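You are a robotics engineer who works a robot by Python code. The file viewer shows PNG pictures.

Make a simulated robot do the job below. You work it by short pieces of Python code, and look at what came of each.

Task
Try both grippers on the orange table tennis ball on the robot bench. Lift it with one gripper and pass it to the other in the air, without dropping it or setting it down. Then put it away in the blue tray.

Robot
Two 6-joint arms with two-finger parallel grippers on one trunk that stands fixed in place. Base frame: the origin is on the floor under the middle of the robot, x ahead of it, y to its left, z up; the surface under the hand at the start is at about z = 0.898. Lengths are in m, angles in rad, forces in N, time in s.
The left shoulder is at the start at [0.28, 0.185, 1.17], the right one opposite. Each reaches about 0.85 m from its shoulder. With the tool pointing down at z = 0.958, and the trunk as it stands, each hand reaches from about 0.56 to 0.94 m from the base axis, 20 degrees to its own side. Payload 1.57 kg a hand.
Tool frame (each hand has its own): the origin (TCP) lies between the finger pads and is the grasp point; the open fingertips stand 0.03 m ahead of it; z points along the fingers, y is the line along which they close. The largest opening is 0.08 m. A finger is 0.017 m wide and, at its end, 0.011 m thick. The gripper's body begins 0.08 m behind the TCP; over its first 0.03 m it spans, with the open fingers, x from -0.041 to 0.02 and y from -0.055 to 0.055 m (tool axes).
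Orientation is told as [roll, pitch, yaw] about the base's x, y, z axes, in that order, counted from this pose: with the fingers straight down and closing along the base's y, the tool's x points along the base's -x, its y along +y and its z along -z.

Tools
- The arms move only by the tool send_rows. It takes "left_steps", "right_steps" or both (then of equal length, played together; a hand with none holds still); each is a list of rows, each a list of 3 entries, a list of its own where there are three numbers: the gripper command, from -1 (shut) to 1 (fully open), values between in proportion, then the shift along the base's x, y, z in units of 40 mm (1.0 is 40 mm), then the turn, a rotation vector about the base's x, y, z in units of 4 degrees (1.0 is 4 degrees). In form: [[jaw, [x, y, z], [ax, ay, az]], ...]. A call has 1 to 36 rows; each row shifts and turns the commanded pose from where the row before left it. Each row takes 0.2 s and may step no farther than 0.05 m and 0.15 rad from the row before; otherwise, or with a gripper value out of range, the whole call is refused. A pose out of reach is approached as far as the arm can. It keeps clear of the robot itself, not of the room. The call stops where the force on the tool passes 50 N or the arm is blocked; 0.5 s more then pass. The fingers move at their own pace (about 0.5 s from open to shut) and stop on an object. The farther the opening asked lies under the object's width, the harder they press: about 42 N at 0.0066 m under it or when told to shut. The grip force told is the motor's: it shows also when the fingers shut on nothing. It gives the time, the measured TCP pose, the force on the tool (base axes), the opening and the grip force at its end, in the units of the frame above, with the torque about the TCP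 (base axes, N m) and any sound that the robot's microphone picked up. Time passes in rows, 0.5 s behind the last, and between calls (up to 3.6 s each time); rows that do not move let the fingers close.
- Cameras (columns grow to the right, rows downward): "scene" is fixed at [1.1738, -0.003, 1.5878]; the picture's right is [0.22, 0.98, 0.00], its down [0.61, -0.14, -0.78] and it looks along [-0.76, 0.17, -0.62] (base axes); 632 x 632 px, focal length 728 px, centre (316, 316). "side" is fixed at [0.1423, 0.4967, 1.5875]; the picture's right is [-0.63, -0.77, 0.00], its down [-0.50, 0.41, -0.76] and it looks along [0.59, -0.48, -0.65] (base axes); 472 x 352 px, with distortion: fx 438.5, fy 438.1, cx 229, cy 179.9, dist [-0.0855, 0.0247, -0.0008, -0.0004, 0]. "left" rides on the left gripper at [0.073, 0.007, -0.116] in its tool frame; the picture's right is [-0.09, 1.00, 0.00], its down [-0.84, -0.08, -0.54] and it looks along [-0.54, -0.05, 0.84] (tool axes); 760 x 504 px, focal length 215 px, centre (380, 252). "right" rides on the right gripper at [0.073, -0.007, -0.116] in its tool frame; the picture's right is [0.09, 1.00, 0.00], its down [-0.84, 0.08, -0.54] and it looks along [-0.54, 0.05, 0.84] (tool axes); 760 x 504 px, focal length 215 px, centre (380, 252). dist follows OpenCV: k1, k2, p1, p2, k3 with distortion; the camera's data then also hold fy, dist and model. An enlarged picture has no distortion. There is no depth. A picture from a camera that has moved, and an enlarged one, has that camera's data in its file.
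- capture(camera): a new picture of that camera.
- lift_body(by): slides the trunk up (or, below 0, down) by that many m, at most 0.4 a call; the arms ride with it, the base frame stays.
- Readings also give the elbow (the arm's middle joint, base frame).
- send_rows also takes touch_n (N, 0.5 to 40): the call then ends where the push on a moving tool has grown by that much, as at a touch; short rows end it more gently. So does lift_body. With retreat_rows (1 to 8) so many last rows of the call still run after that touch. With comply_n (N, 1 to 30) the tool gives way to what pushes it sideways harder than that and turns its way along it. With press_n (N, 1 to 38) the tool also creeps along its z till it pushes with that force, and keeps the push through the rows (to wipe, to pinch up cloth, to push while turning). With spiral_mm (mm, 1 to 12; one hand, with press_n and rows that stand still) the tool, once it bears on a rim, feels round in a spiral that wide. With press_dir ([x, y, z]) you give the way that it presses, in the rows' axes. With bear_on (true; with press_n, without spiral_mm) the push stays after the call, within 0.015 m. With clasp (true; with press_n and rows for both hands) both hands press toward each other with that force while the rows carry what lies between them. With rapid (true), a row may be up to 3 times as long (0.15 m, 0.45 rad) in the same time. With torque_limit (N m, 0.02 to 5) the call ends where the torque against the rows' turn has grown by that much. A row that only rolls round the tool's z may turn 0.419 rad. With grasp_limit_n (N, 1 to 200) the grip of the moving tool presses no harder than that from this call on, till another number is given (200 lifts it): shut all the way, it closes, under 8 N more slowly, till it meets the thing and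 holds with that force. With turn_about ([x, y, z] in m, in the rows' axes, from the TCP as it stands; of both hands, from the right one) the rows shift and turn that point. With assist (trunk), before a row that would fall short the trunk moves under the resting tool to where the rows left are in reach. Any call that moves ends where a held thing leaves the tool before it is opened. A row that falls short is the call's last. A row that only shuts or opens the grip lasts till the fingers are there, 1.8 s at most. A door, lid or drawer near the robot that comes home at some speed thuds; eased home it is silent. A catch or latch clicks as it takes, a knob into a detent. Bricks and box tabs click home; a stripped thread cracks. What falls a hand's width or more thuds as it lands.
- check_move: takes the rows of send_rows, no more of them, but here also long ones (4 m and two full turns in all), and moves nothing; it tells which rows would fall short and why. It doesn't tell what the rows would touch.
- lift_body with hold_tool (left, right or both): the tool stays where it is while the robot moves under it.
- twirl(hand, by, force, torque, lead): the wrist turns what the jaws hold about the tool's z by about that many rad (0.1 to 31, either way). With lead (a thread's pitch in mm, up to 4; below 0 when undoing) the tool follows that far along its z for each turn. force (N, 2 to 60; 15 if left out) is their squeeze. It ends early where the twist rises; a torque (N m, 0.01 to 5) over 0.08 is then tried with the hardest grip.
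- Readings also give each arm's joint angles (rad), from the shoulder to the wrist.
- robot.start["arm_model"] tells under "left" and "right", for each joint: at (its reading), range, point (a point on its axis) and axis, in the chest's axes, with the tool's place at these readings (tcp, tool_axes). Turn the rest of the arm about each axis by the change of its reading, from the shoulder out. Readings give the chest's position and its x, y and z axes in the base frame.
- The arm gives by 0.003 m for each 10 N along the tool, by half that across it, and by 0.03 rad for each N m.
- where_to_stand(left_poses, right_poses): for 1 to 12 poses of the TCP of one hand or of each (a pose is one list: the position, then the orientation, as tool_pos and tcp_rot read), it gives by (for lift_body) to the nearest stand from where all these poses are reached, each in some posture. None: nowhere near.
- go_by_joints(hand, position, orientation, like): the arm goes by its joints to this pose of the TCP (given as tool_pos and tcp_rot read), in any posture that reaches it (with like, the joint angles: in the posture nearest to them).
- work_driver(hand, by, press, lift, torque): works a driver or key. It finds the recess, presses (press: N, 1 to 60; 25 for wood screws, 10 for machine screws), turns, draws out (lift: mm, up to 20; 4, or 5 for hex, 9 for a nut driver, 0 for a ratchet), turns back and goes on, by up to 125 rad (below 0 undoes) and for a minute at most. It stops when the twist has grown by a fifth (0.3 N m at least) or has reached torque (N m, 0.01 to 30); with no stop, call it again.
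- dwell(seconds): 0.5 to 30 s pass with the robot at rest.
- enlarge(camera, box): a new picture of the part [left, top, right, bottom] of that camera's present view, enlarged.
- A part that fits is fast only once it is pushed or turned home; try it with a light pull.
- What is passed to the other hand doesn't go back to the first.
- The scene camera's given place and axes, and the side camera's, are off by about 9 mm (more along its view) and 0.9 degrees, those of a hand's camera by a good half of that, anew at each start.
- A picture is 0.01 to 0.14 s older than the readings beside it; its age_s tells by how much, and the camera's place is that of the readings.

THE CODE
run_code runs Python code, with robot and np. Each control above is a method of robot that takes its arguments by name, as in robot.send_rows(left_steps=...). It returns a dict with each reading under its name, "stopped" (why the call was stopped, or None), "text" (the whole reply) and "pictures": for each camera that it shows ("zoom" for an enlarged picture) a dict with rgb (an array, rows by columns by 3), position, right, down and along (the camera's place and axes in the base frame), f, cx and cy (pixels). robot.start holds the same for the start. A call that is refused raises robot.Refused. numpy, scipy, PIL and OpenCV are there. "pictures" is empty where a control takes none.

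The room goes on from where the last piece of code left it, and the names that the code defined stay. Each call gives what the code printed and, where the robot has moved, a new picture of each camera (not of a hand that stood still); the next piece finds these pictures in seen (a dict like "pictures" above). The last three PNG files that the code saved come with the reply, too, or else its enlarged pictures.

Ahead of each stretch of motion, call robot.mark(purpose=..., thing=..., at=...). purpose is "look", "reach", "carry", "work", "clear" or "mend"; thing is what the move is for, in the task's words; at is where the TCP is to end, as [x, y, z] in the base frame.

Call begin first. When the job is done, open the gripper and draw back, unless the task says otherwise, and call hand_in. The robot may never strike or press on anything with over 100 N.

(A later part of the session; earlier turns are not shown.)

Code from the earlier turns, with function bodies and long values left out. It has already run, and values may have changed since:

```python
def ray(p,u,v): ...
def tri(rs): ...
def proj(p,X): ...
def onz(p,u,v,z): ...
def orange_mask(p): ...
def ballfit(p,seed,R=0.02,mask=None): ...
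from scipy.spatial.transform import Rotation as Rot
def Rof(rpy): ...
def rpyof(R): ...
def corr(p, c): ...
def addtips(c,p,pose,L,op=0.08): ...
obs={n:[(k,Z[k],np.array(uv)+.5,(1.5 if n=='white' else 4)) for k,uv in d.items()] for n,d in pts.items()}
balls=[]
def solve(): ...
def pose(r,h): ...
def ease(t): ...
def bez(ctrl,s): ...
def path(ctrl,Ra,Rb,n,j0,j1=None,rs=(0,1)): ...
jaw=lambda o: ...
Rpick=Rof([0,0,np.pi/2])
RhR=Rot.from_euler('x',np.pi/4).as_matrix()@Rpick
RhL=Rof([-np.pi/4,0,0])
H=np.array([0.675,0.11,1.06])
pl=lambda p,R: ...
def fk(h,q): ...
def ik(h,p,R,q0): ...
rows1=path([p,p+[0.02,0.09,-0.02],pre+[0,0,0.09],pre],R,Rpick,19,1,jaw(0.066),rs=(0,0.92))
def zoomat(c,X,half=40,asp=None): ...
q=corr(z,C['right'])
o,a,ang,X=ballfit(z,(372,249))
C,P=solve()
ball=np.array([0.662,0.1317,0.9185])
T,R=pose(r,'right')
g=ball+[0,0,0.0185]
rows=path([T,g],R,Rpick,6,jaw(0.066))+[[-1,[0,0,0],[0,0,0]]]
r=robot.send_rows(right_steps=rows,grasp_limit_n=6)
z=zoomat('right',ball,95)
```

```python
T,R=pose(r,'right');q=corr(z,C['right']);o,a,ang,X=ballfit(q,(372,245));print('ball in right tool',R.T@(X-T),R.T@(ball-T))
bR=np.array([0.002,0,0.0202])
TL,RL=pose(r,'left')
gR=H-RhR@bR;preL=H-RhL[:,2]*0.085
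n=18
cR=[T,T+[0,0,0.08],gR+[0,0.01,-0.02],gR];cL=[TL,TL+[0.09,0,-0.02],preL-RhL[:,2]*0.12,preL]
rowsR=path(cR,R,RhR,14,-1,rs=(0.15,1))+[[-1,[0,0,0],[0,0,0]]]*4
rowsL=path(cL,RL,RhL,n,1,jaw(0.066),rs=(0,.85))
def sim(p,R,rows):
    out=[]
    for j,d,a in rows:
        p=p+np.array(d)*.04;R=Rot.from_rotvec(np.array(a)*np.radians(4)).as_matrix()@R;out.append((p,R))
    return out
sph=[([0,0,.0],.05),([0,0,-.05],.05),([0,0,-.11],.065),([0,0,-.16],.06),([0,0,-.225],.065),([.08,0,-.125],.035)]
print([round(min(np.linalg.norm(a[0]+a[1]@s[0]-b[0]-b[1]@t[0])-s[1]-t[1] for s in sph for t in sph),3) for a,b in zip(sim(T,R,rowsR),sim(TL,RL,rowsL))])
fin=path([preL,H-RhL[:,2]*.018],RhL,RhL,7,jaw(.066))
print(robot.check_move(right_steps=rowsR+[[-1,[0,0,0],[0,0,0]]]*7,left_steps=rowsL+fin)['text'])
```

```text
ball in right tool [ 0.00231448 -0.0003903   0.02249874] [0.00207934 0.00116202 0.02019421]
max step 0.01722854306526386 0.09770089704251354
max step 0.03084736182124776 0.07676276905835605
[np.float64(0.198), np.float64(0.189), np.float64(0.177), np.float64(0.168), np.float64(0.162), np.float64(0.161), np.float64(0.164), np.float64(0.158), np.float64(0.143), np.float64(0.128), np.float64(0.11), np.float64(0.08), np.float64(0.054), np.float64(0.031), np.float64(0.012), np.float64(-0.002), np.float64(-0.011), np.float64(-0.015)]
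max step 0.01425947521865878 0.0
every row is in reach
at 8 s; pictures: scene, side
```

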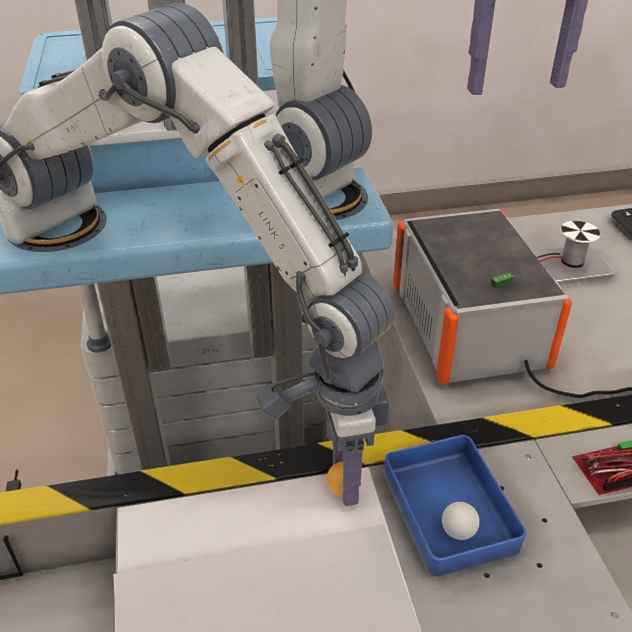

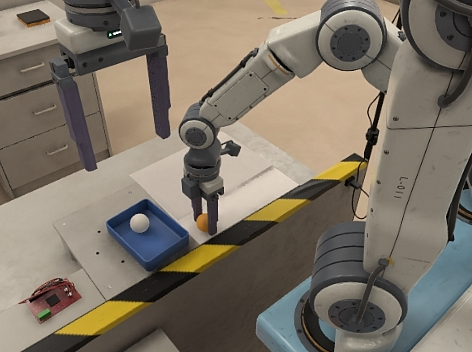

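```python
robot.mark(purpose='carry',thing='orange table tennis ball',at=gR.tolist())
r=robot.send_rows(right_steps=rowsR,left_steps=rowsL,grasp_limit_n=6)
print(r['text'])
T,R=pose(r,'right');TL,RL=pose(r,'left');B=T+R@bR;print('ball',B,'in left',RL.T@(B-TL))
zr=zoomat('right',B,130);zl=zoomat('left',B,95);zs=zoomat('scene',B,110)
```

```text
time_s: 12.1
left_tool_pos: [0.6766, 0.1698, 1.118]
left_tcp_rot: [-0.782, 0.001, -0.003]
left_ft_force: [0.6, 0.9, -0.5]
left_ft_torque: [0.0, -0.02, -0.03]
left_opening: 0.0658
left_grip_force: 0.1
left_joint angles: [0.347, 0.475, 0.0, 1.826, 0.763, 1.276, -0.747]
left_elbow: [0.4498, 0.2489, 1.4443]
right_tool_pos: [0.6749, 0.0959, 1.0758]
right_tcp_rot: [0.005, -0.785, 1.568]
right_ft_force: [0.9, -0.1, 0.1]
right_ft_torque: [-0.01, 0.01, 0.02]
right_opening: 0.039
right_grip_force: 4.7
right_joint angles: [-0.302, 0.534, 0.0, 1.904, 1.154, 0.831, -2.143]
right_elbow: [0.4704, -0.1275, 1.4357]
left joints allow a turn about the tool's z of: [2.269, -3.665]
right joints allow a turn about the tool's z of: [5.061, -0.873]
trunk travel left (down, up): [-0.765, 0.225]
chest position: [0.2801, -0.0013, 1.17]
chest axes: [[1.0, 0.0, -0.0001], [0.0, 1.0, 0.0], [0.0001, 0.0, 1.0]]
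ball [0.67483497 0.10876315 1.06009729] in left [ 0.00152401 -0.00250442  0.0840996 ]
at 12 s; pictures: scene, right, left, side, 031_zoom.png, 033_zoom.png, 035_zoom.png
```

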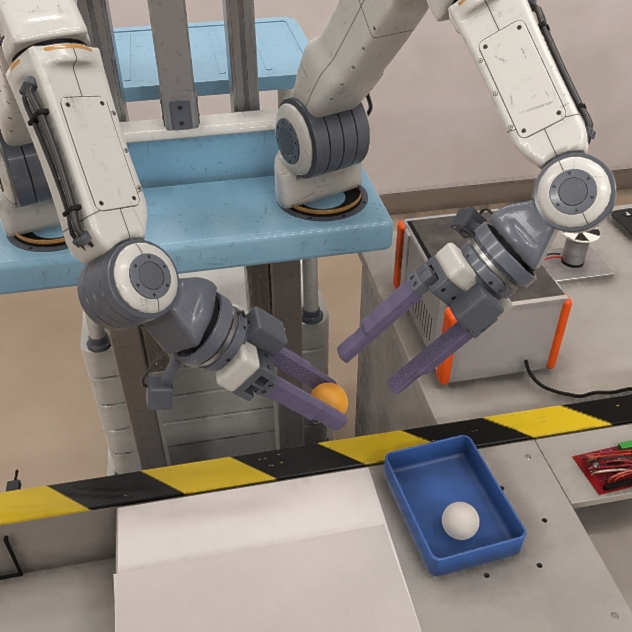

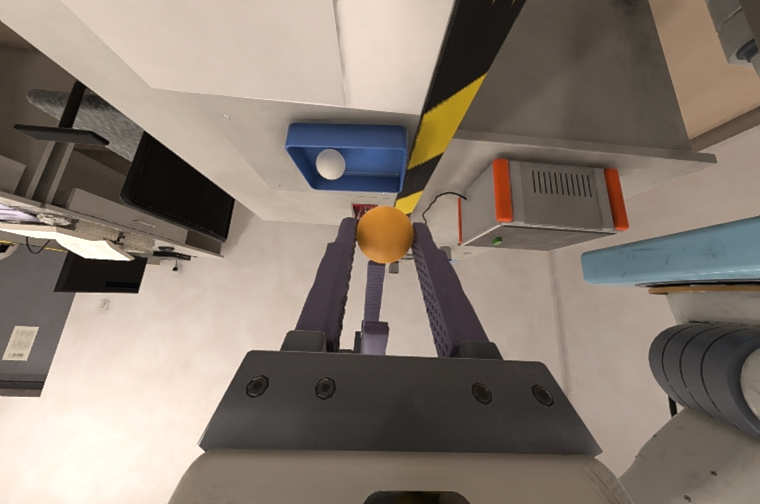

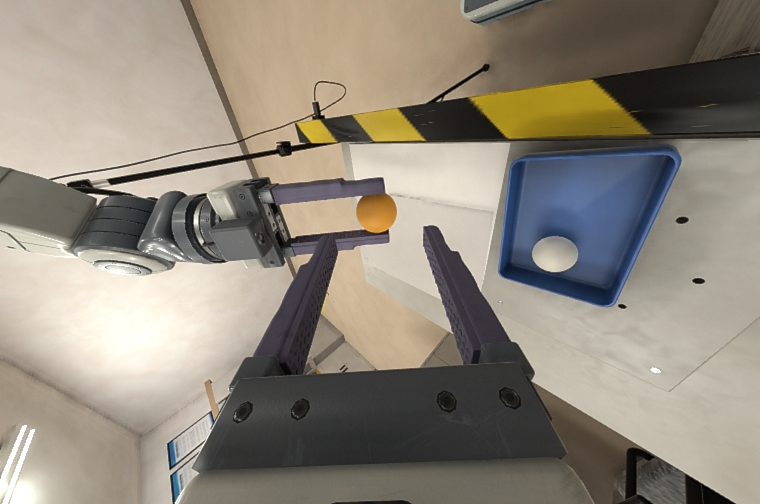

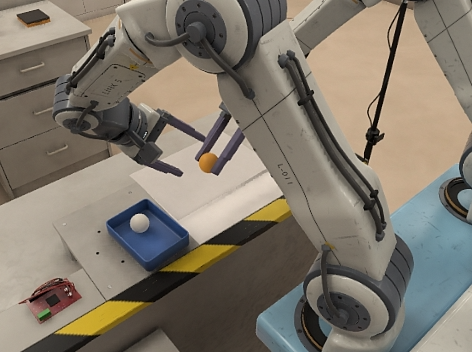

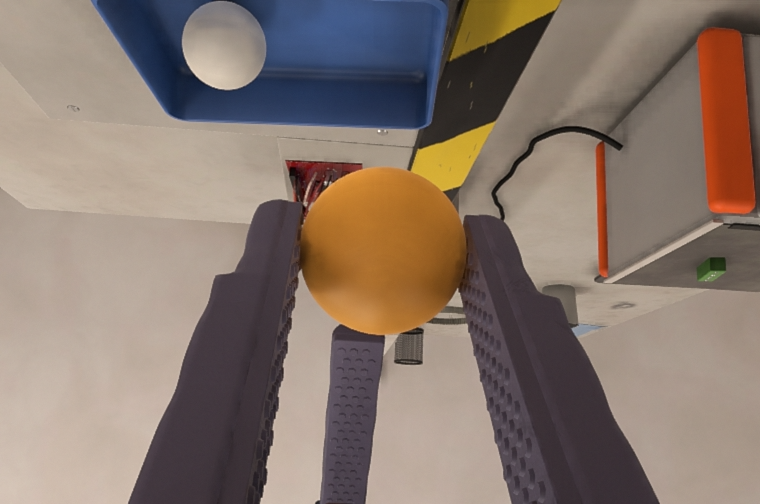

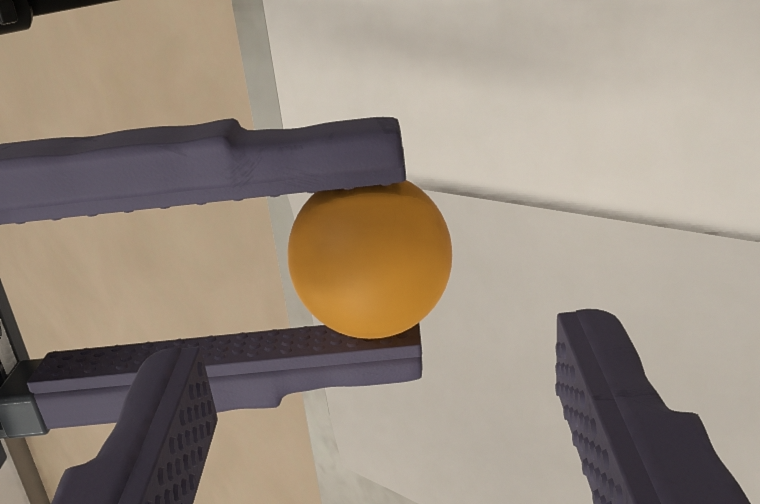

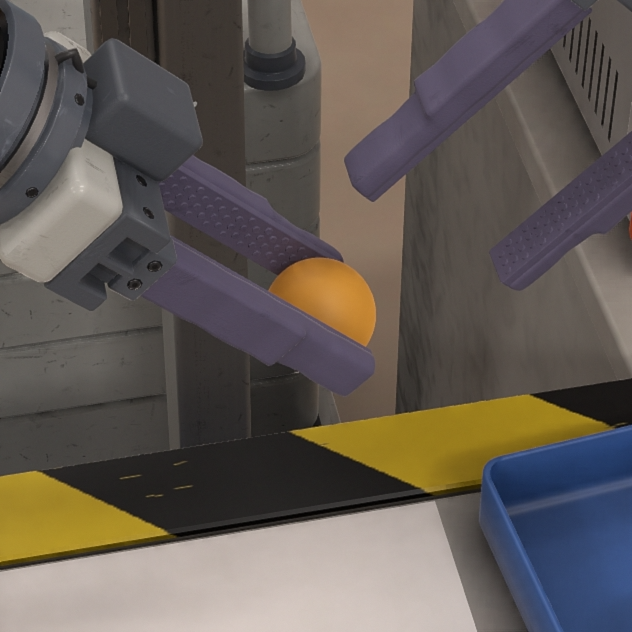

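```python
rr=[]
for k,p,s in(('right',zr,(384,250)),('left',zl,(370,258))):
    o,a,ang,X=ballfit(corr(p,C[k]),s);rr.append((o,a));print(k,X,RL.T@(X-TL))
rr.append(ray(corr(zs,C['scene']),322,312))
X,e=tri(rr);print(X,e,RL.T@(X-TL),R.T@(X-T))
X2,e=tri(rr[:2]);print(X2,e,RL.T@(X2-TL))
for sx in(-1,1):
  for sy in(-1,1): print(proj(corr(zl,C['left']),T+R@[sx*.0078,sy*.0195,.03]).round(), proj(corr(zr,C['right']),TL+RL@[sx*.0078,sy*.0329,.03]).round())
```

```text
right [0.67479285 0.11039556 1.05892777] [ 0.00156985 -0.00052212  0.08377914]
left [0.67635679 0.10430252 1.05935051] [-1.19288853e-05 -5.14083535e-03  8.77685241e-02]
[0.67471087 0.10852857 1.06118266] [np.float64(0.0016), np.float64(0.0015), np.float64(0.0015)] [ 0.00164849 -0.0034359   0.08349518] [0.00139901 0.00012811 0.0192668 ]
[0.67539736 0.10560688 1.06047052] [np.float64(0.0003), np.float64(0.0003)] [ 0.00095253 -0.00500602  0.0860574 ]
[429. 343.] [326. 508.]
[415. 184.] [335. 345.]
[426. 315.] [390. 511.]
[413. 164.] [382. 348.]
at 12 s; pictures: none, as the robot has not moved
```

```python
d=RL@np.array([0.0013,-0.004,0.085-0.018]);gL=TL+d
robot.mark(purpose='reach',thing='orange table tennis ball',at=gL.tolist())
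r=robot.send_rows(left_steps=path([TL,gL],RL,RL,7,jaw(.066)))
print(r['text'])
T,R=pose(r,'right');TL,RL=pose(r,'left');B=T+R@bR;print('ball',B,'in left',RL.T@(B-TL))
zr=zoomat('right',B,130);zl=zoomat('left',B,95);zs=zoomat('scene',B,70)
q=corr(zl,C['left']);o,a,ang,X=ballfit(q,proj(q,B).astype(int)+[0,20]);print(RL.T@(X-TL))
```

```text
max step 0.014287544063813029 0.0
time_s: 14.2
left_tool_pos: [0.673, 0.1203, 1.0748]
left_tcp_rot: [-0.782, 0.001, -0.003]
left_ft_force: [0.2, 0.1, 0.4]
left_ft_torque: [-0.02, 0.03, -0.04]
left_opening: 0.0658
left_grip_force: 0.1
left_joint angles: [0.232, 0.515, 0.0, 1.943, 0.871, 1.108, -0.813]
left_elbow: [0.4676, 0.2267, 1.4387]
right_tool_pos: [0.6748, 0.0959, 1.0757]
right_tcp_rot: [0.005, -0.785, 1.568]
right_ft_force: [0.7, -0.3, -0.4]
right_ft_torque: [-0.03, 0.0, 0.01]
right_opening: 0.039
right_grip_force: 4.4
right_joint angles: [-0.302, 0.534, 0.0, 1.904, 1.154, 0.831, -2.143]
right_elbow: [0.4704, -0.1275, 1.4357]
left joints allow a turn about the tool's z of: [2.094, -3.84]
trunk travel left (down, up): [-0.765, 0.225]
chest position: [0.2801, -0.0013, 1.17]
chest axes: [[1.0, 0.0, -0.0001], [0.0, 1.0, 0.0], [0.0001, 0.0, 1.0]]
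ball [0.67473497 0.10876315 1.05999729] in left [-0.00178437  0.00224849  0.01862766]
[-0.00206237 -0.00012583  0.02115216]
at 14 s; pictures: scene, left, side, 039_zoom.png, 041_zoom.png, 043_zoom.png
```

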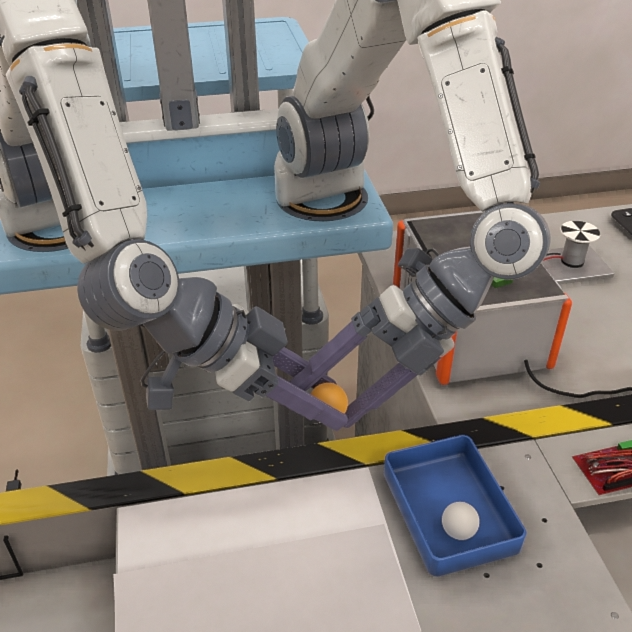

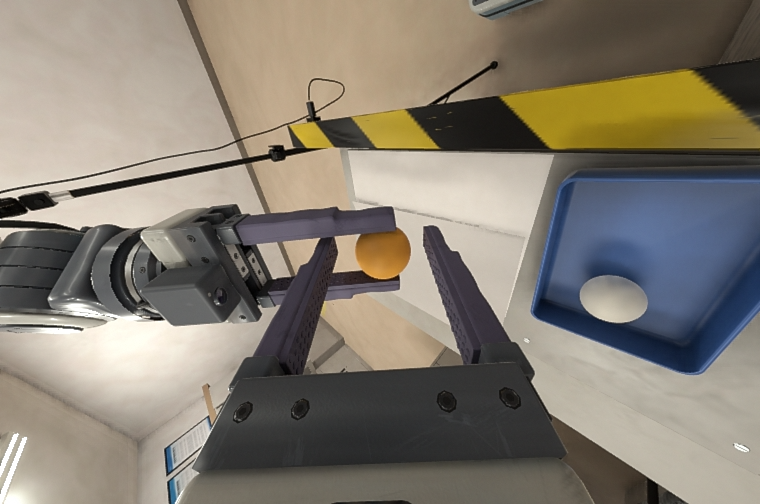

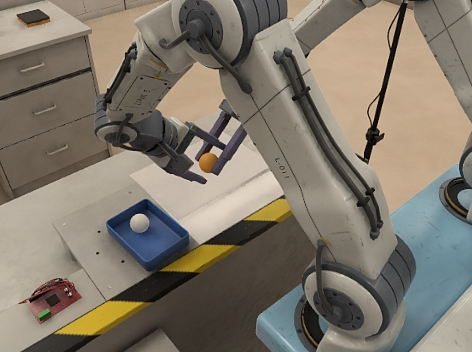

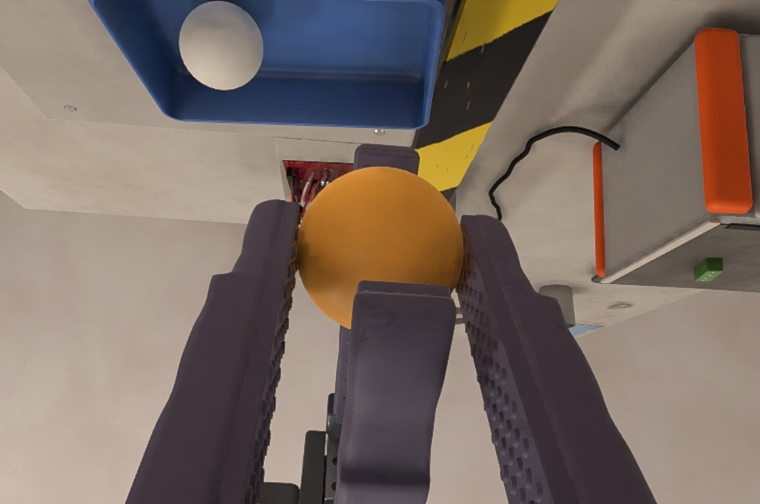

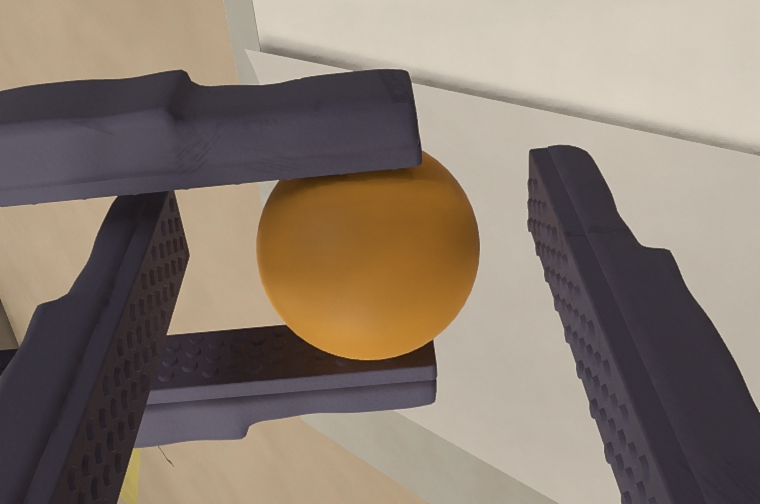

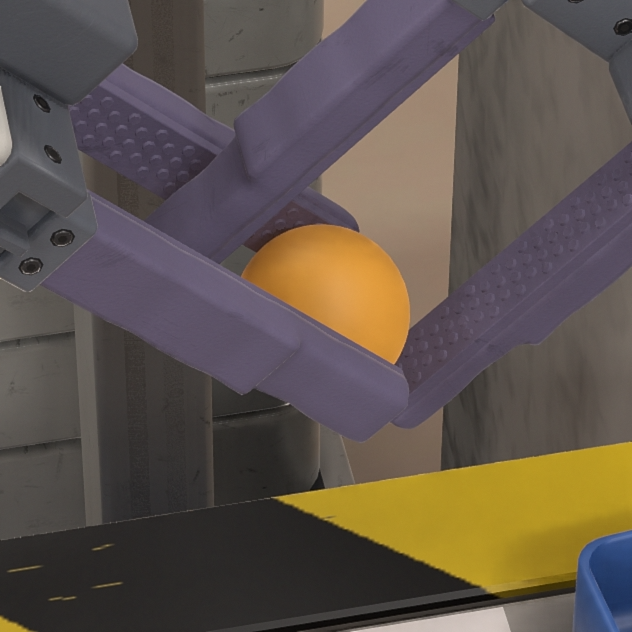

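```python
d=RL@np.array([-0.002,0.0005,0.001])
robot.mark(purpose='reach',thing='orange table tennis ball',at=(TL+d).tolist())
r=robot.send_rows(left_steps=[[-1,(d/.04).tolist(),[0,0,0]],[-1,[0,0,0],[0,0,0]],[-1,[0,0,0],[0,0,0]],[-1,[0,0,0],[0,0,0]]],grasp_limit_n=6)
print(r['text'])
T,R=pose(r,'right');TL,RL=pose(r,'left');B=T+R@bR;print('ball',B,'in left',RL.T@(B-TL))
zr=zoomat('right',B,130);zl=zoomat('left',B,95);zs=zoomat('scene',B,70)
```

```text
time_s: 15.6
left_tool_pos: [0.6733, 0.1192, 1.0721]
left_tcp_rot: [-0.782, 0.001, -0.003]
left_ft_force: [0.0, -0.4, -0.3]
left_mean force: [0.22, 0.23, -0.08]
left_ft_torque: [0.0, -0.02, -0.01]
left_opening: 0.0465
left_grip_force: 0.1
left_joint angles: [0.23, 0.524, 0.0, 1.936, 0.873, 1.107, -0.813]
left_elbow: [0.4718, 0.2317, 1.4338]
right_tool_pos: [0.6748, 0.0959, 1.0757]
right_tcp_rot: [0.005, -0.785, 1.568]
right_ft_force: [-0.3, 1.4, 0.6]
right_mean force: [-0.15, -0.08, -0.25]
right_ft_torque: [0.03, -0.01, 0.01]
right_opening: 0.039
right_grip_force: 5.1
right_joint angles: [-0.302, 0.534, 0.0, 1.904, 1.154, 0.831, -2.143]
right_elbow: [0.4704, -0.1275, 1.4357]
left joints allow a turn about the tool's z of: [2.094, -3.84]
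trunk travel left (down, up): [-0.765, 0.225]
chest position: [0.2801, -0.0013, 1.17]
chest axes: [[1.0, 0.0, -0.0001], [0.0, 1.0, 0.0], [0.0001, 0.0, 1.0]]
ball [0.67473497 0.10876315 1.05999729] in left [-0.00147838  0.00112583  0.01593768]
at 16 s; pictures: scene, left, side, 047_zoom.png, 049_zoom.png, 051_zoom.png
```

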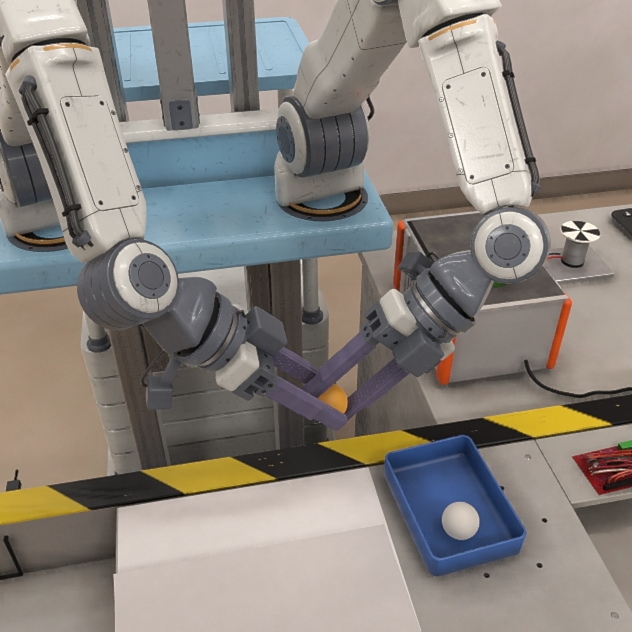

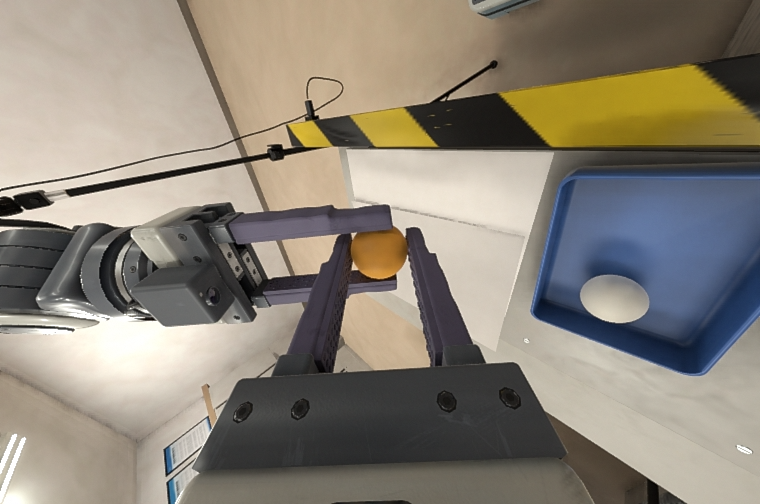

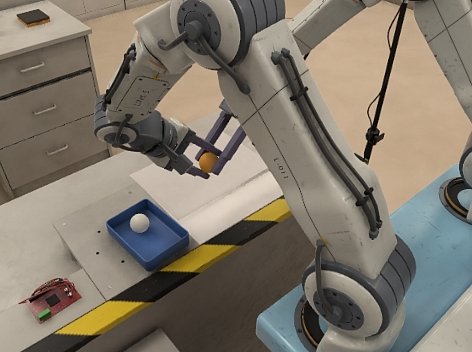

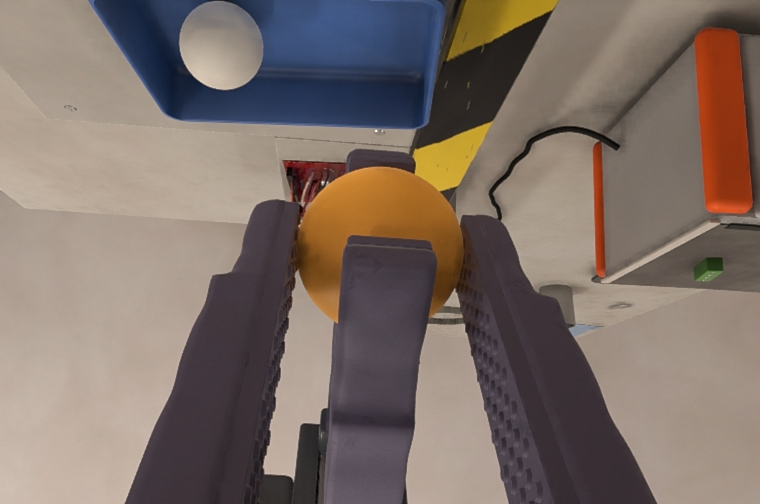

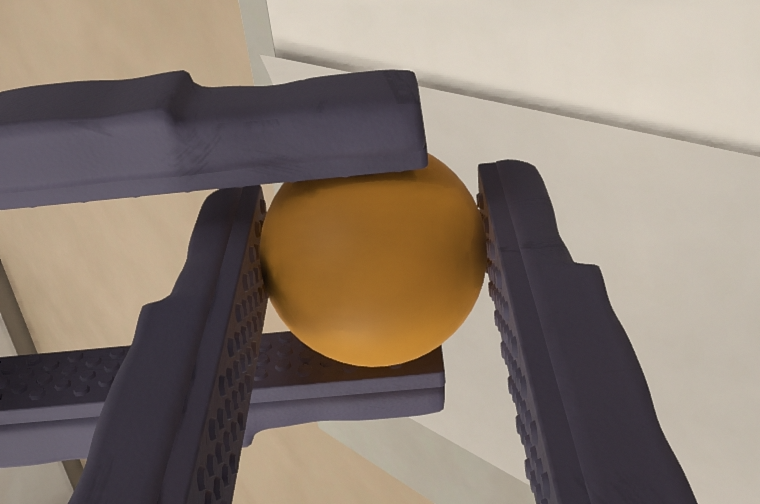

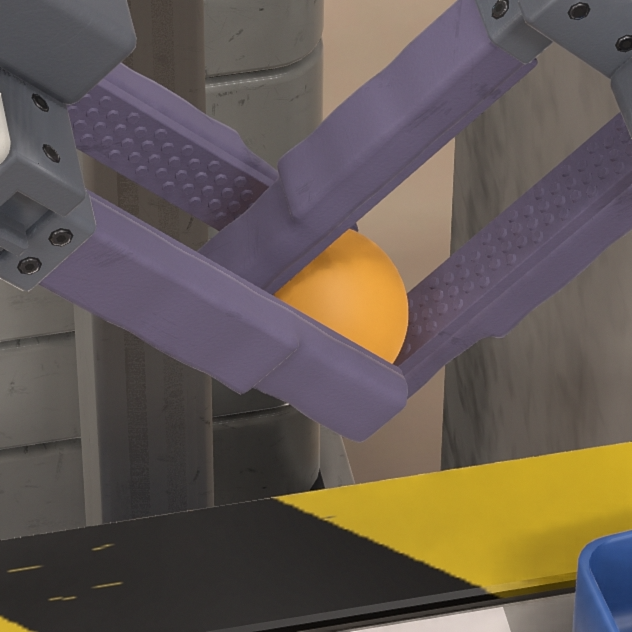

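```python
r=robot.dwell(seconds=0.5)
print(r['text'])
```

```text
time_s: 16.6
left_tool_pos: [0.6733, 0.1191, 1.0721]
left_tcp_rot: [-0.78, 0.001, -0.003]
left_ft_force: [0.3, 2.7, -0.4]
left_mean force: [0.07, 1.82, -0.17]
left_ft_torque: [0.02, -0.02, 0.01]
left_opening: 0.0393
left_grip_force: 5.6
left_joint angles: [0.229, 0.524, 0.0, 1.936, 0.871, 1.105, -0.812]
left_elbow: [0.4719, 0.2264, 1.4337]
right_tool_pos: [0.6738, 0.0963, 1.0764]
right_tcp_rot: [0.005, -0.785, 1.568]
right_ft_force: [-0.9, -3.5, 2.1]
right_mean force: [-0.06, -2.12, 1.96]
right_ft_torque: [0.0, -0.03, 0.03]
right_opening: 0.039
right_grip_force: 4.5
right_joint angles: [-0.3, 0.532, 0.0, 1.904, 1.152, 0.833, -2.143]
right_elbow: [0.4668, -0.1252, 1.4353]
trunk travel left (down, up): [-0.765, 0.225]
chest position: [0.2801, -0.0013, 1.17]
chest axes: [[1.0, 0.0, -0.0001], [0.0, 1.0, 0.0], [0.0001, 0.0, 1.0]]
at 17 s; pictures: scene, side
```

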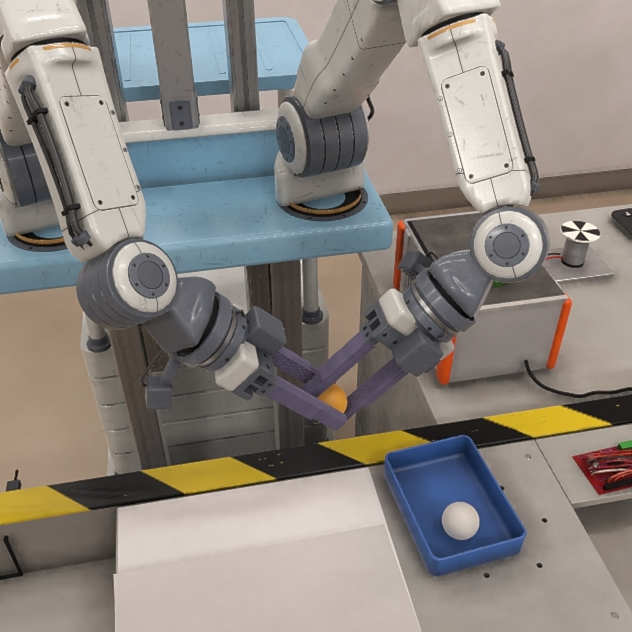

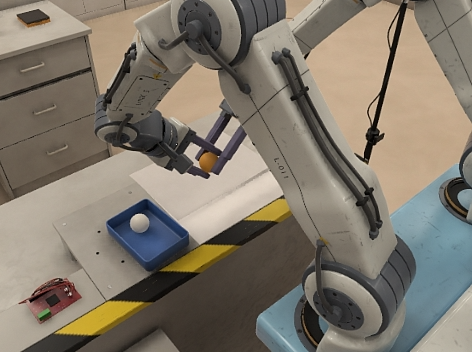

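```python
T,R=pose(r,'right');e=T-R[:,2]*0.12+[0,-0.04,0]
rows=[[1,[0,0,0],[0,0,0]]]+path([T,T-R[:,2]*0.10,e],R,R,9,1)
c=robot.check_move(right_steps=rows)['text'];print(c)
assert 'every row is in reach' in c
robot.mark(purpose='clear',thing='orange table tennis ball',at=e.tolist())
r=robot.send_rows(right_steps=rows)
print(r['text'])
TL,RL=pose(r,'left')
zl=zoomat('left',B,95)
q=corr(zl,C['left']);o,a,ang,X=ballfit(q,proj(q,B).astype(int),R=0.0198);print('ball in left',RL.T@(X-TL))
zt=robot.enlarge(camera='left',box=[430,160,760,379])['pictures']['zoom']
```

```text
max step 0.026206190047486987 0.0
every row is in reach
time_s: 19.3
left_tool_pos: [0.6734, 0.1189, 1.0722]
left_tcp_rot: [-0.782, 0.001, -0.003]
left_ft_force: [0.8, -0.5, 0.0]
left_ft_torque: [0.03, 0.01, 0.0]
left_opening: 0.0393
left_grip_force: 6.1
left_joint angles: [0.229, 0.524, 0.0, 1.936, 0.873, 1.107, -0.812]
left_elbow: [0.4696, 0.2291, 1.4363]
right_tool_pos: [0.6755, -0.0275, 1.1607]
right_tcp_rot: [-0.001, -0.787, 1.567]
right_ft_force: [0.1, 0.2, -0.6]
right_ft_torque: [-0.02, 0.01, 0.02]
right_opening: 0.08
right_grip_force: 0.1
right_joint angles: [0.005, 0.333, 0.0, 1.89, 0.899, 1.129, -2.068]
right_elbow: [0.4212, -0.1872, 1.4686]
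right joints allow a turn about the tool's z of: [5.061, -0.873]
trunk travel left (down, up): [-0.765, 0.225]
chest position: [0.2801, -0.0013, 1.17]
chest axes: [[1.0, 0.0, -0.0001], [0.0, 1.0, 0.0], [0.0001, 0.0, 1.0]]
ball in left [-0.0021421  -0.00057025  0.01721367]
at 19 s; pictures: scene, right, side, 058_zoom.png, 059_zoom.png
```

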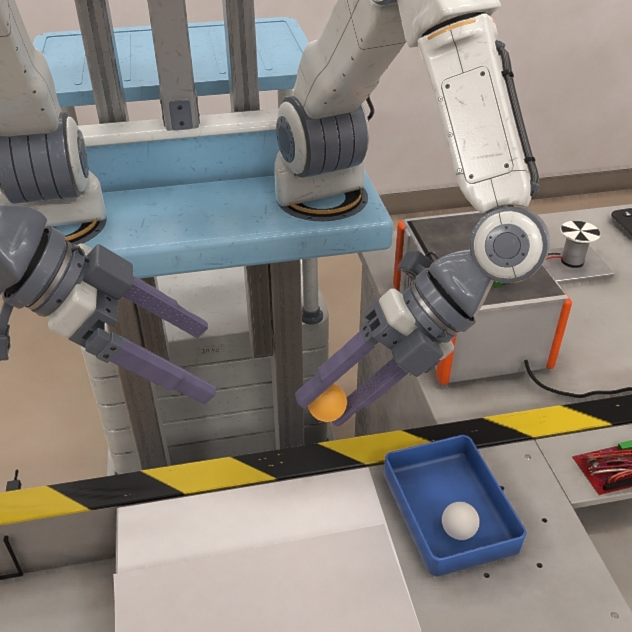

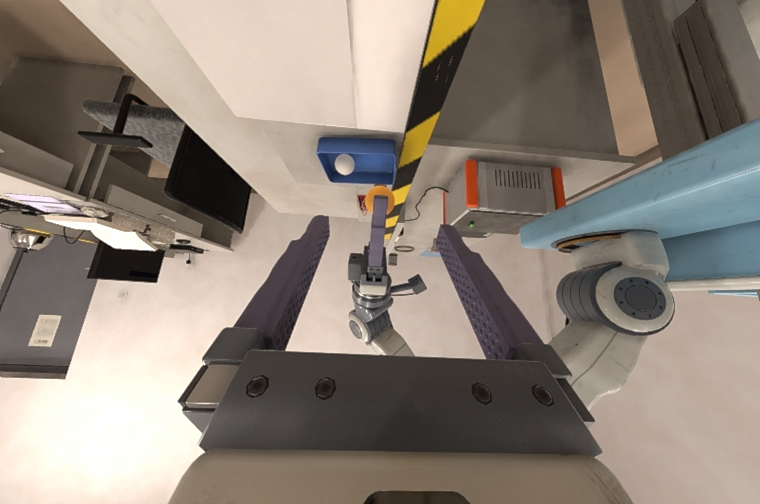

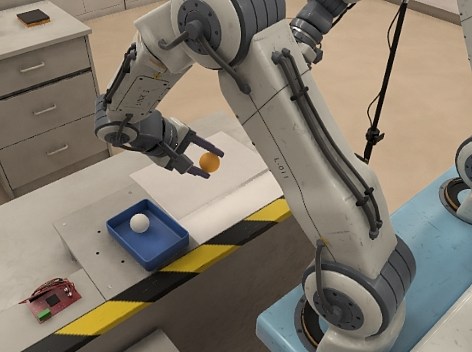

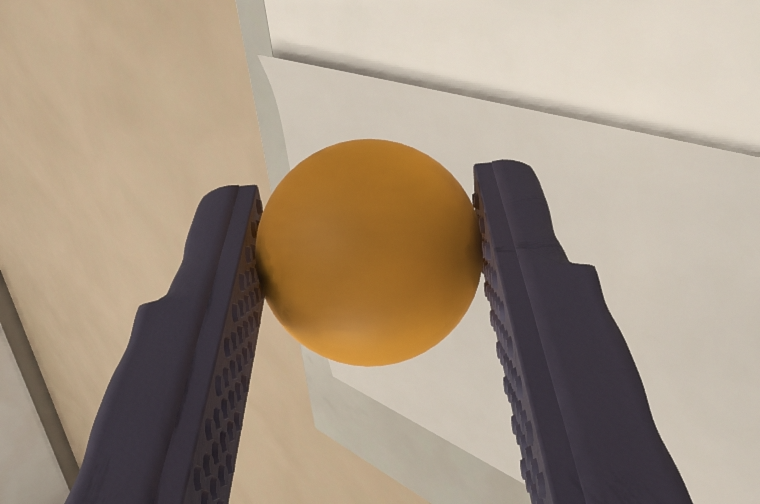

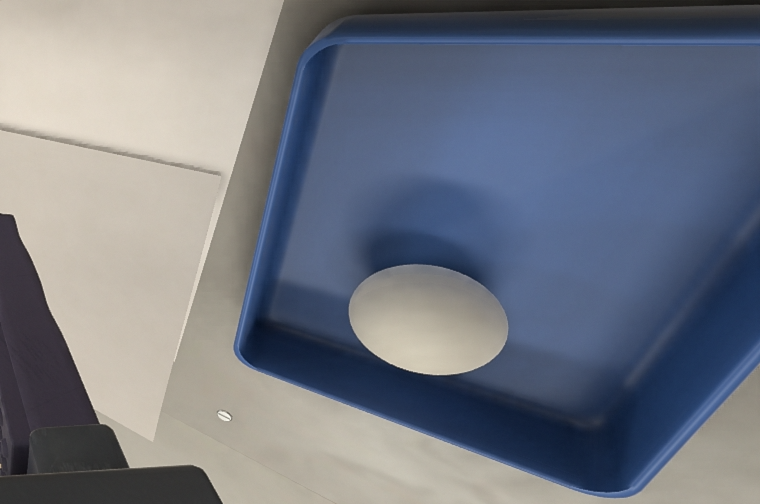

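```python
TL,RL=pose(r,'left');Rput=Rof([0,0,0.085]);put=np.array([0.684,0.2405,0.9392]);above=put+[0,0,0.009]
rows=path([TL,TL+[0.004,0.07,0],above+[0,0,0.11],above+[0,0,0.06],above],RL,Rput,16,-1,rs=(0,0.7))
for p,Rr in sim(TL,RL,rows)[7:]:print((p+Rr[:,2]*.017).round(3),rpyof(Rr).round(2))
c=robot.check_move(left_steps=rows)['text'];print(c)
assert 'every row is in reach' in c
robot.mark(purpose='carry',thing='orange table tennis ball',at=put.tolist())
r=robot.send_rows(left_steps=rows)
print(r['text'])
TL,RL=pose(r,'left');B=TL+RL@[-.002,0,.017]
zl=zoomat('left',B,140);zs=zoomat('scene',B+[.03,0,0],90);zd=zoomat('side',B+[.03,0,0],60)
```

```text
max step 0.017463457462895345 0.10503992368856026
[0.682 0.217 1.026] [-0.15  0.01  0.07]
[0.683 0.228 1.013] [-0.08  0.    0.08]
[0.683 0.234 0.998] [-0.02  0.    0.08]
[0.684 0.238 0.982] [-0.    0.    0.08]
[0.684 0.24  0.967] [-0.    0.    0.08]
[0.684 0.24  0.953] [-0.    0.    0.08]
[0.684 0.24  0.941] [-0.    0.    0.08]
[0.684 0.24  0.934] [-0.    0.    0.08]
[0.684 0.24  0.931] [-0.    0.    0.08]
every row is in reach
time_s: 23.0
left_tool_pos: [0.6858, 0.2414, 0.9496]
left_tcp_rot: [-0.006, 0.0, 0.089]
left_ft_force: [0.4, -0.1, 0.2]
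left_ft_torque: [0.01, 0.0, -0.01]
left_opening: 0.0393
left_grip_force: 6.2
left_joint angles: [0.141, 0.663, 0.0, 1.941, 0.005, 0.538, -0.056]
left_elbow: [0.508, 0.2181, 1.4089]
right_tool_pos: [0.6755, -0.0275, 1.1606]
right_tcp_rot: [0.001, -0.787, 1.567]
right_ft_force: [0.4, 0.4, -0.3]
right_ft_torque: [-0.02, -0.01, 0.03]
right_opening: 0.08
right_grip_force: 0.0
right_joint angles: [0.005, 0.333, 0.0, 1.89, 0.897, 1.129, -2.066]
right_elbow: [0.4212, -0.1872, 1.4686]
left joints allow a turn about the tool's z of: [2.967, -2.967]
trunk travel left (down, up): [-0.765, 0.225]
chest position: [0.2801, -0.0013, 1.17]
chest axes: [[1.0, 0.0, -0.0001], [0.0, 1.0, 0.0], [0.0001, 0.0, 1.0]]
at 23 s; pictures: scene, left, side, 064_zoom.png, 066_zoom.png, 068_zoom.png
```

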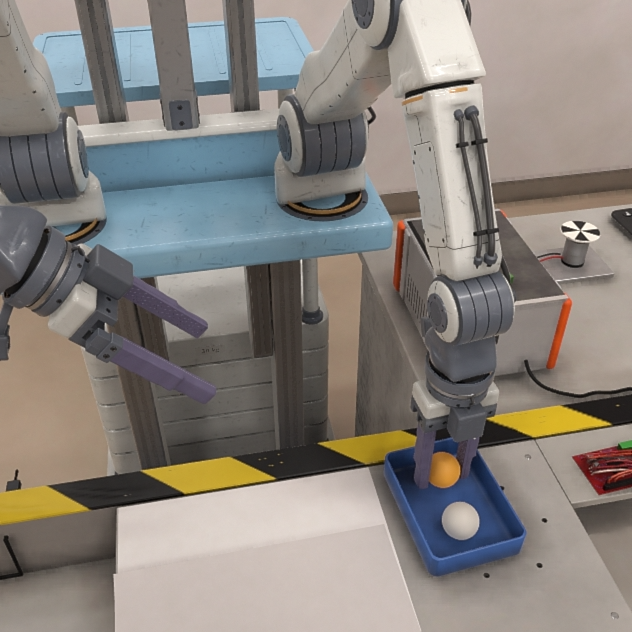

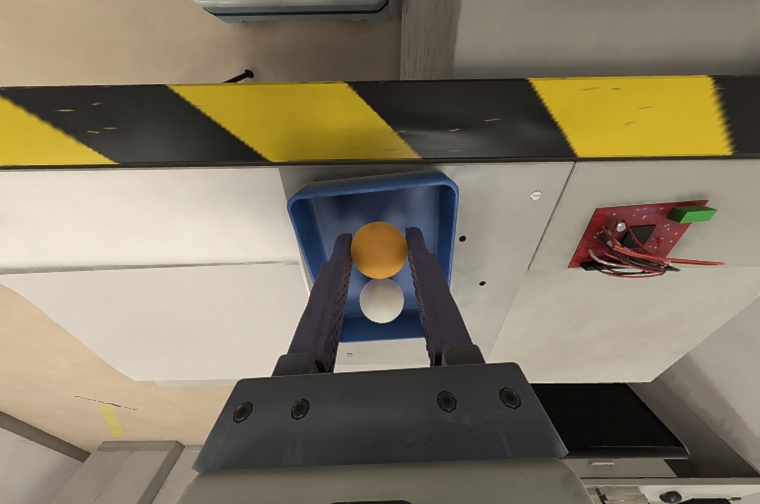

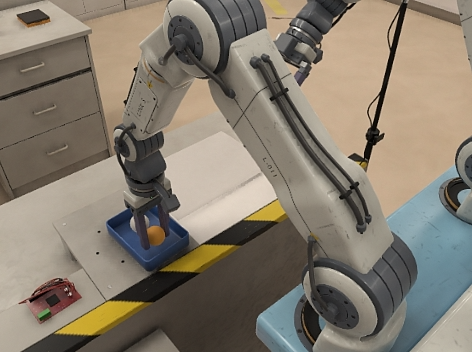

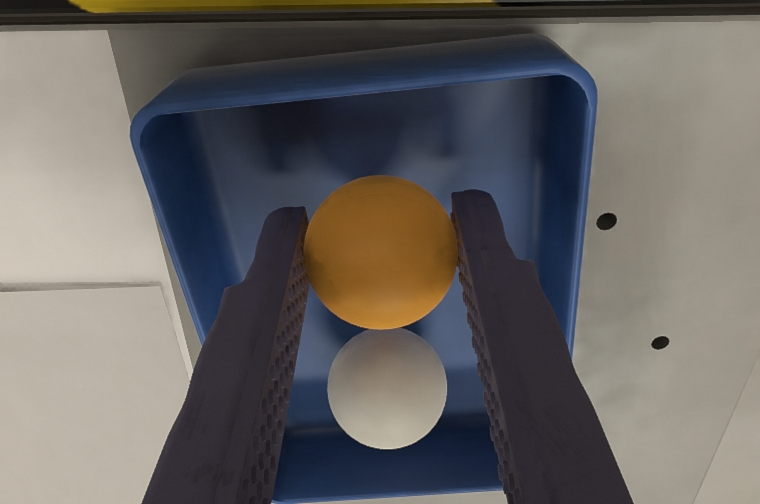

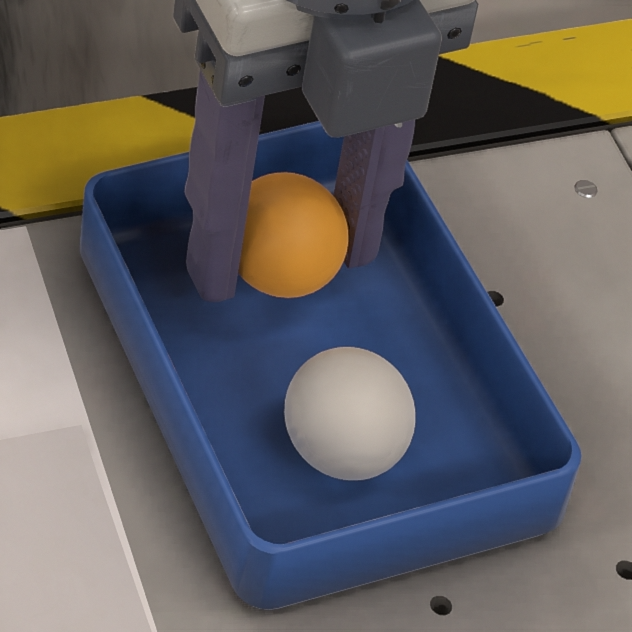

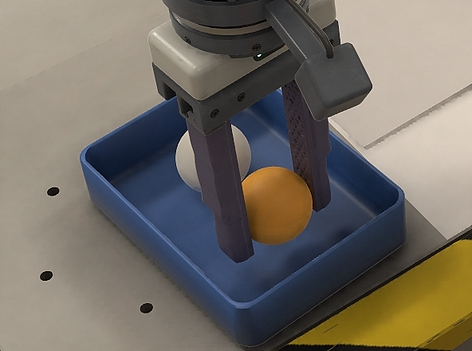

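```python
robot.mark(purpose='carry',thing='orange table tennis ball',at=[0.6858,0.2414,0.9385])
r=robot.send_rows(left_steps=[[-1,[0,0,-d/40],[0,0,0]] for d in (3,3,2,1.5,1.2,1,1)],touch_n=2)
print(r['text'])
TL,RL=pose(r,'left');B=TL+RL@[-.002,0,.017]
zl=zoomat('left',B,95);zd=zoomat('side',B+[.03,0,0],60)
q=corr(zl,C['left']);o,a,ang,X=ballfit(q,proj(q,B).astype(int),R=0.0198);print('ball',X,'in left',RL.T@(X-TL))
```

```text
time_s: 24.7
left_tool_pos: [0.6866, 0.2419, 0.9372]
left_tcp_rot: [-0.006, 0.0, 0.089]
left_ft_force: [0.4, 0.8, -0.6]
left_ft_torque: [-0.01, -0.02, 0.03]
left_opening: 0.0393
left_grip_force: 6.5
left_joint angles: [0.141, 0.691, 0.0, 1.941, 0.005, 0.51, -0.056]
left_elbow: [0.5176, 0.2168, 1.4]
right_tool_pos: [0.6755, -0.0275, 1.1606]
right_tcp_rot: [0.001, -0.787, 1.567]
right_ft_force: [0.2, 0.9, -0.7]
right_ft_torque: [0.0, 0.01, 0.02]
right_opening: 0.08
right_grip_force: 0.1
right_joint angles: [0.005, 0.333, 0.0, 1.89, 0.897, 1.129, -2.066]
right_elbow: [0.4212, -0.1872, 1.4686]
left joints allow a turn about the tool's z of: [2.967, -2.967]
trunk travel left (down, up): [-0.765, 0.225]
chest position: [0.2801, -0.0013, 1.17]
chest axes: [[1.0, 0.0, -0.0001], [0.0, 1.0, 0.0], [0.0001, 0.0, 1.0]]
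ball [0.68695481 0.24141427 0.920182  ] in left [-0.00031024 -0.00041323  0.01702078]
at 25 s; pictures: scene, left, side, 072_zoom.png, 074_zoom.png
```

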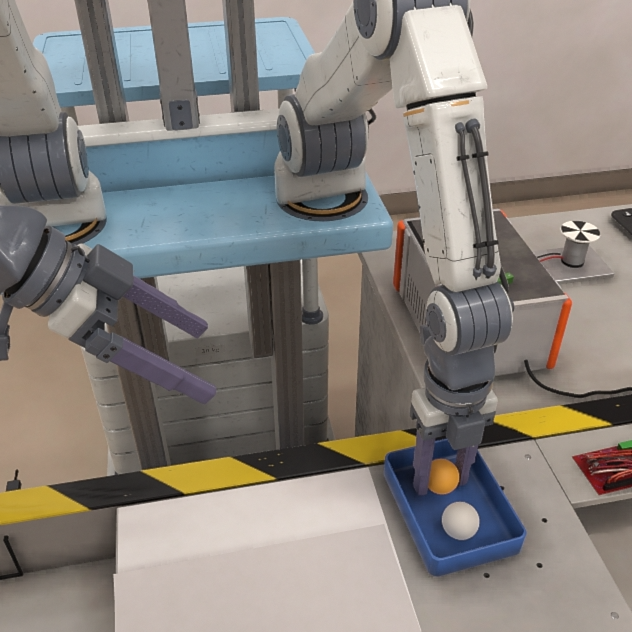

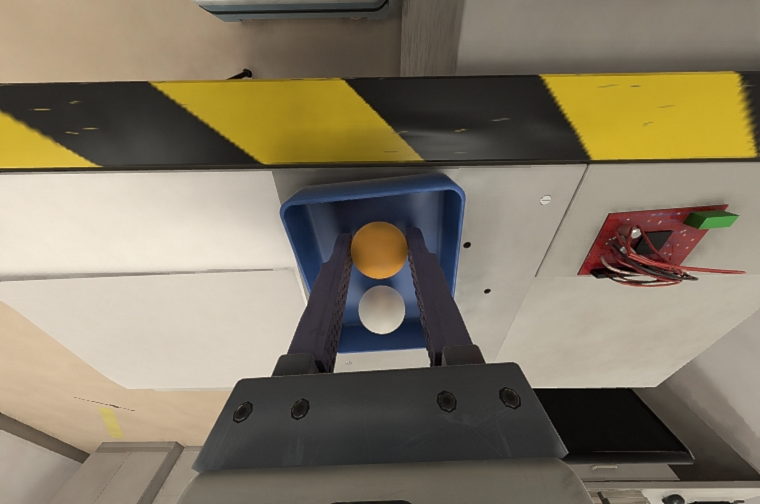

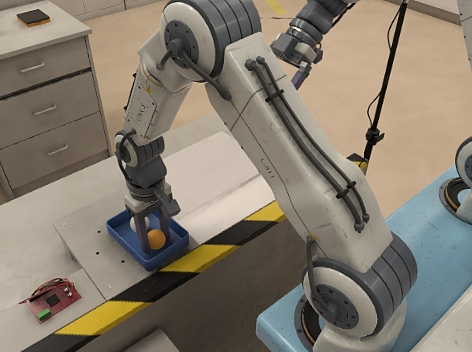

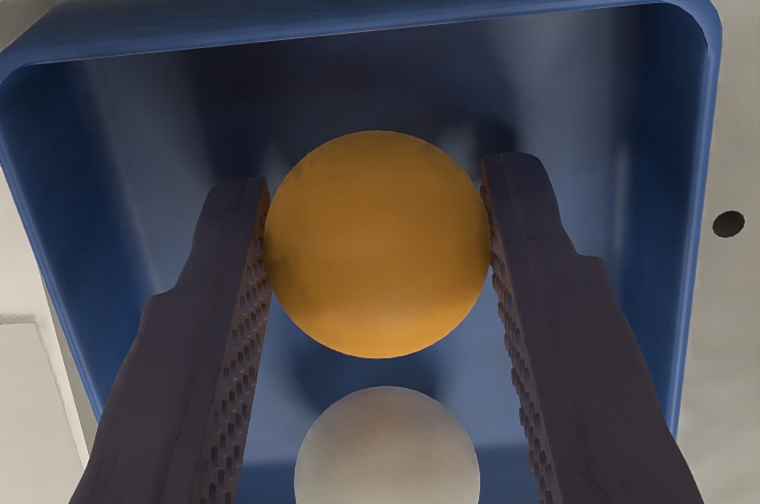

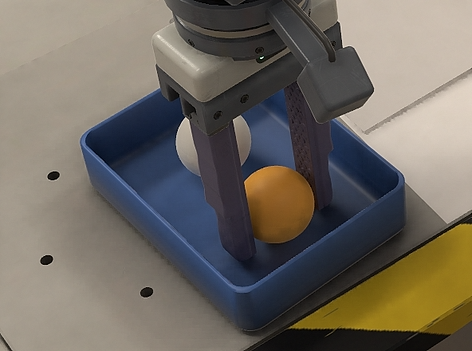

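```python
zl=robot.enlarge(camera='left',box=[280,210,480,343])['pictures']['zoom'];zs=robot.enlarge(camera='scene',box=[398,445,504,551])['pictures']['zoom']
def white_mask(p):
    a=p['rgb'].astype(int);return ((a[...,0]>70)&(a[...,0]>a[...,2]-22)&(a[...,0]<a[...,2]+45)&(a[...,1]>=a[...,0]-18)&(a[...,1]>a[...,2]-12)).astype(np.uint8)
for n,X0,mk in(('orange',B,orange_mask),('white',P['white'],white_mask)):
    rr=[]
    for k,p in(('left',zl),('scene',zs)):
        q=corr(p,C[k]);o,a,ang,X=ballfit(q,proj(q,X0).astype(int),R=0.0198,mask=mk(p));rr.append((o,a));print(n,k,X.round(4))
    print(n,tri(rr))
```

```text
orange left [0.687  0.2414 0.9202]
orange scene [0.6879 0.2406 0.9256]
orange (array([0.68557816, 0.24158913, 0.92245869]), [np.float64(0.0002), np.float64(0.0002)])
white left [0.7463 0.2428 0.9202]
white scene [0.75   0.2408 0.9267]
white (array([0.74595895, 0.24289287, 0.92052438]), [np.float64(0.0001), np.float64(0.0001)])
at 25 s; pictures: 076_zoom.png, 077_zoom.png
```

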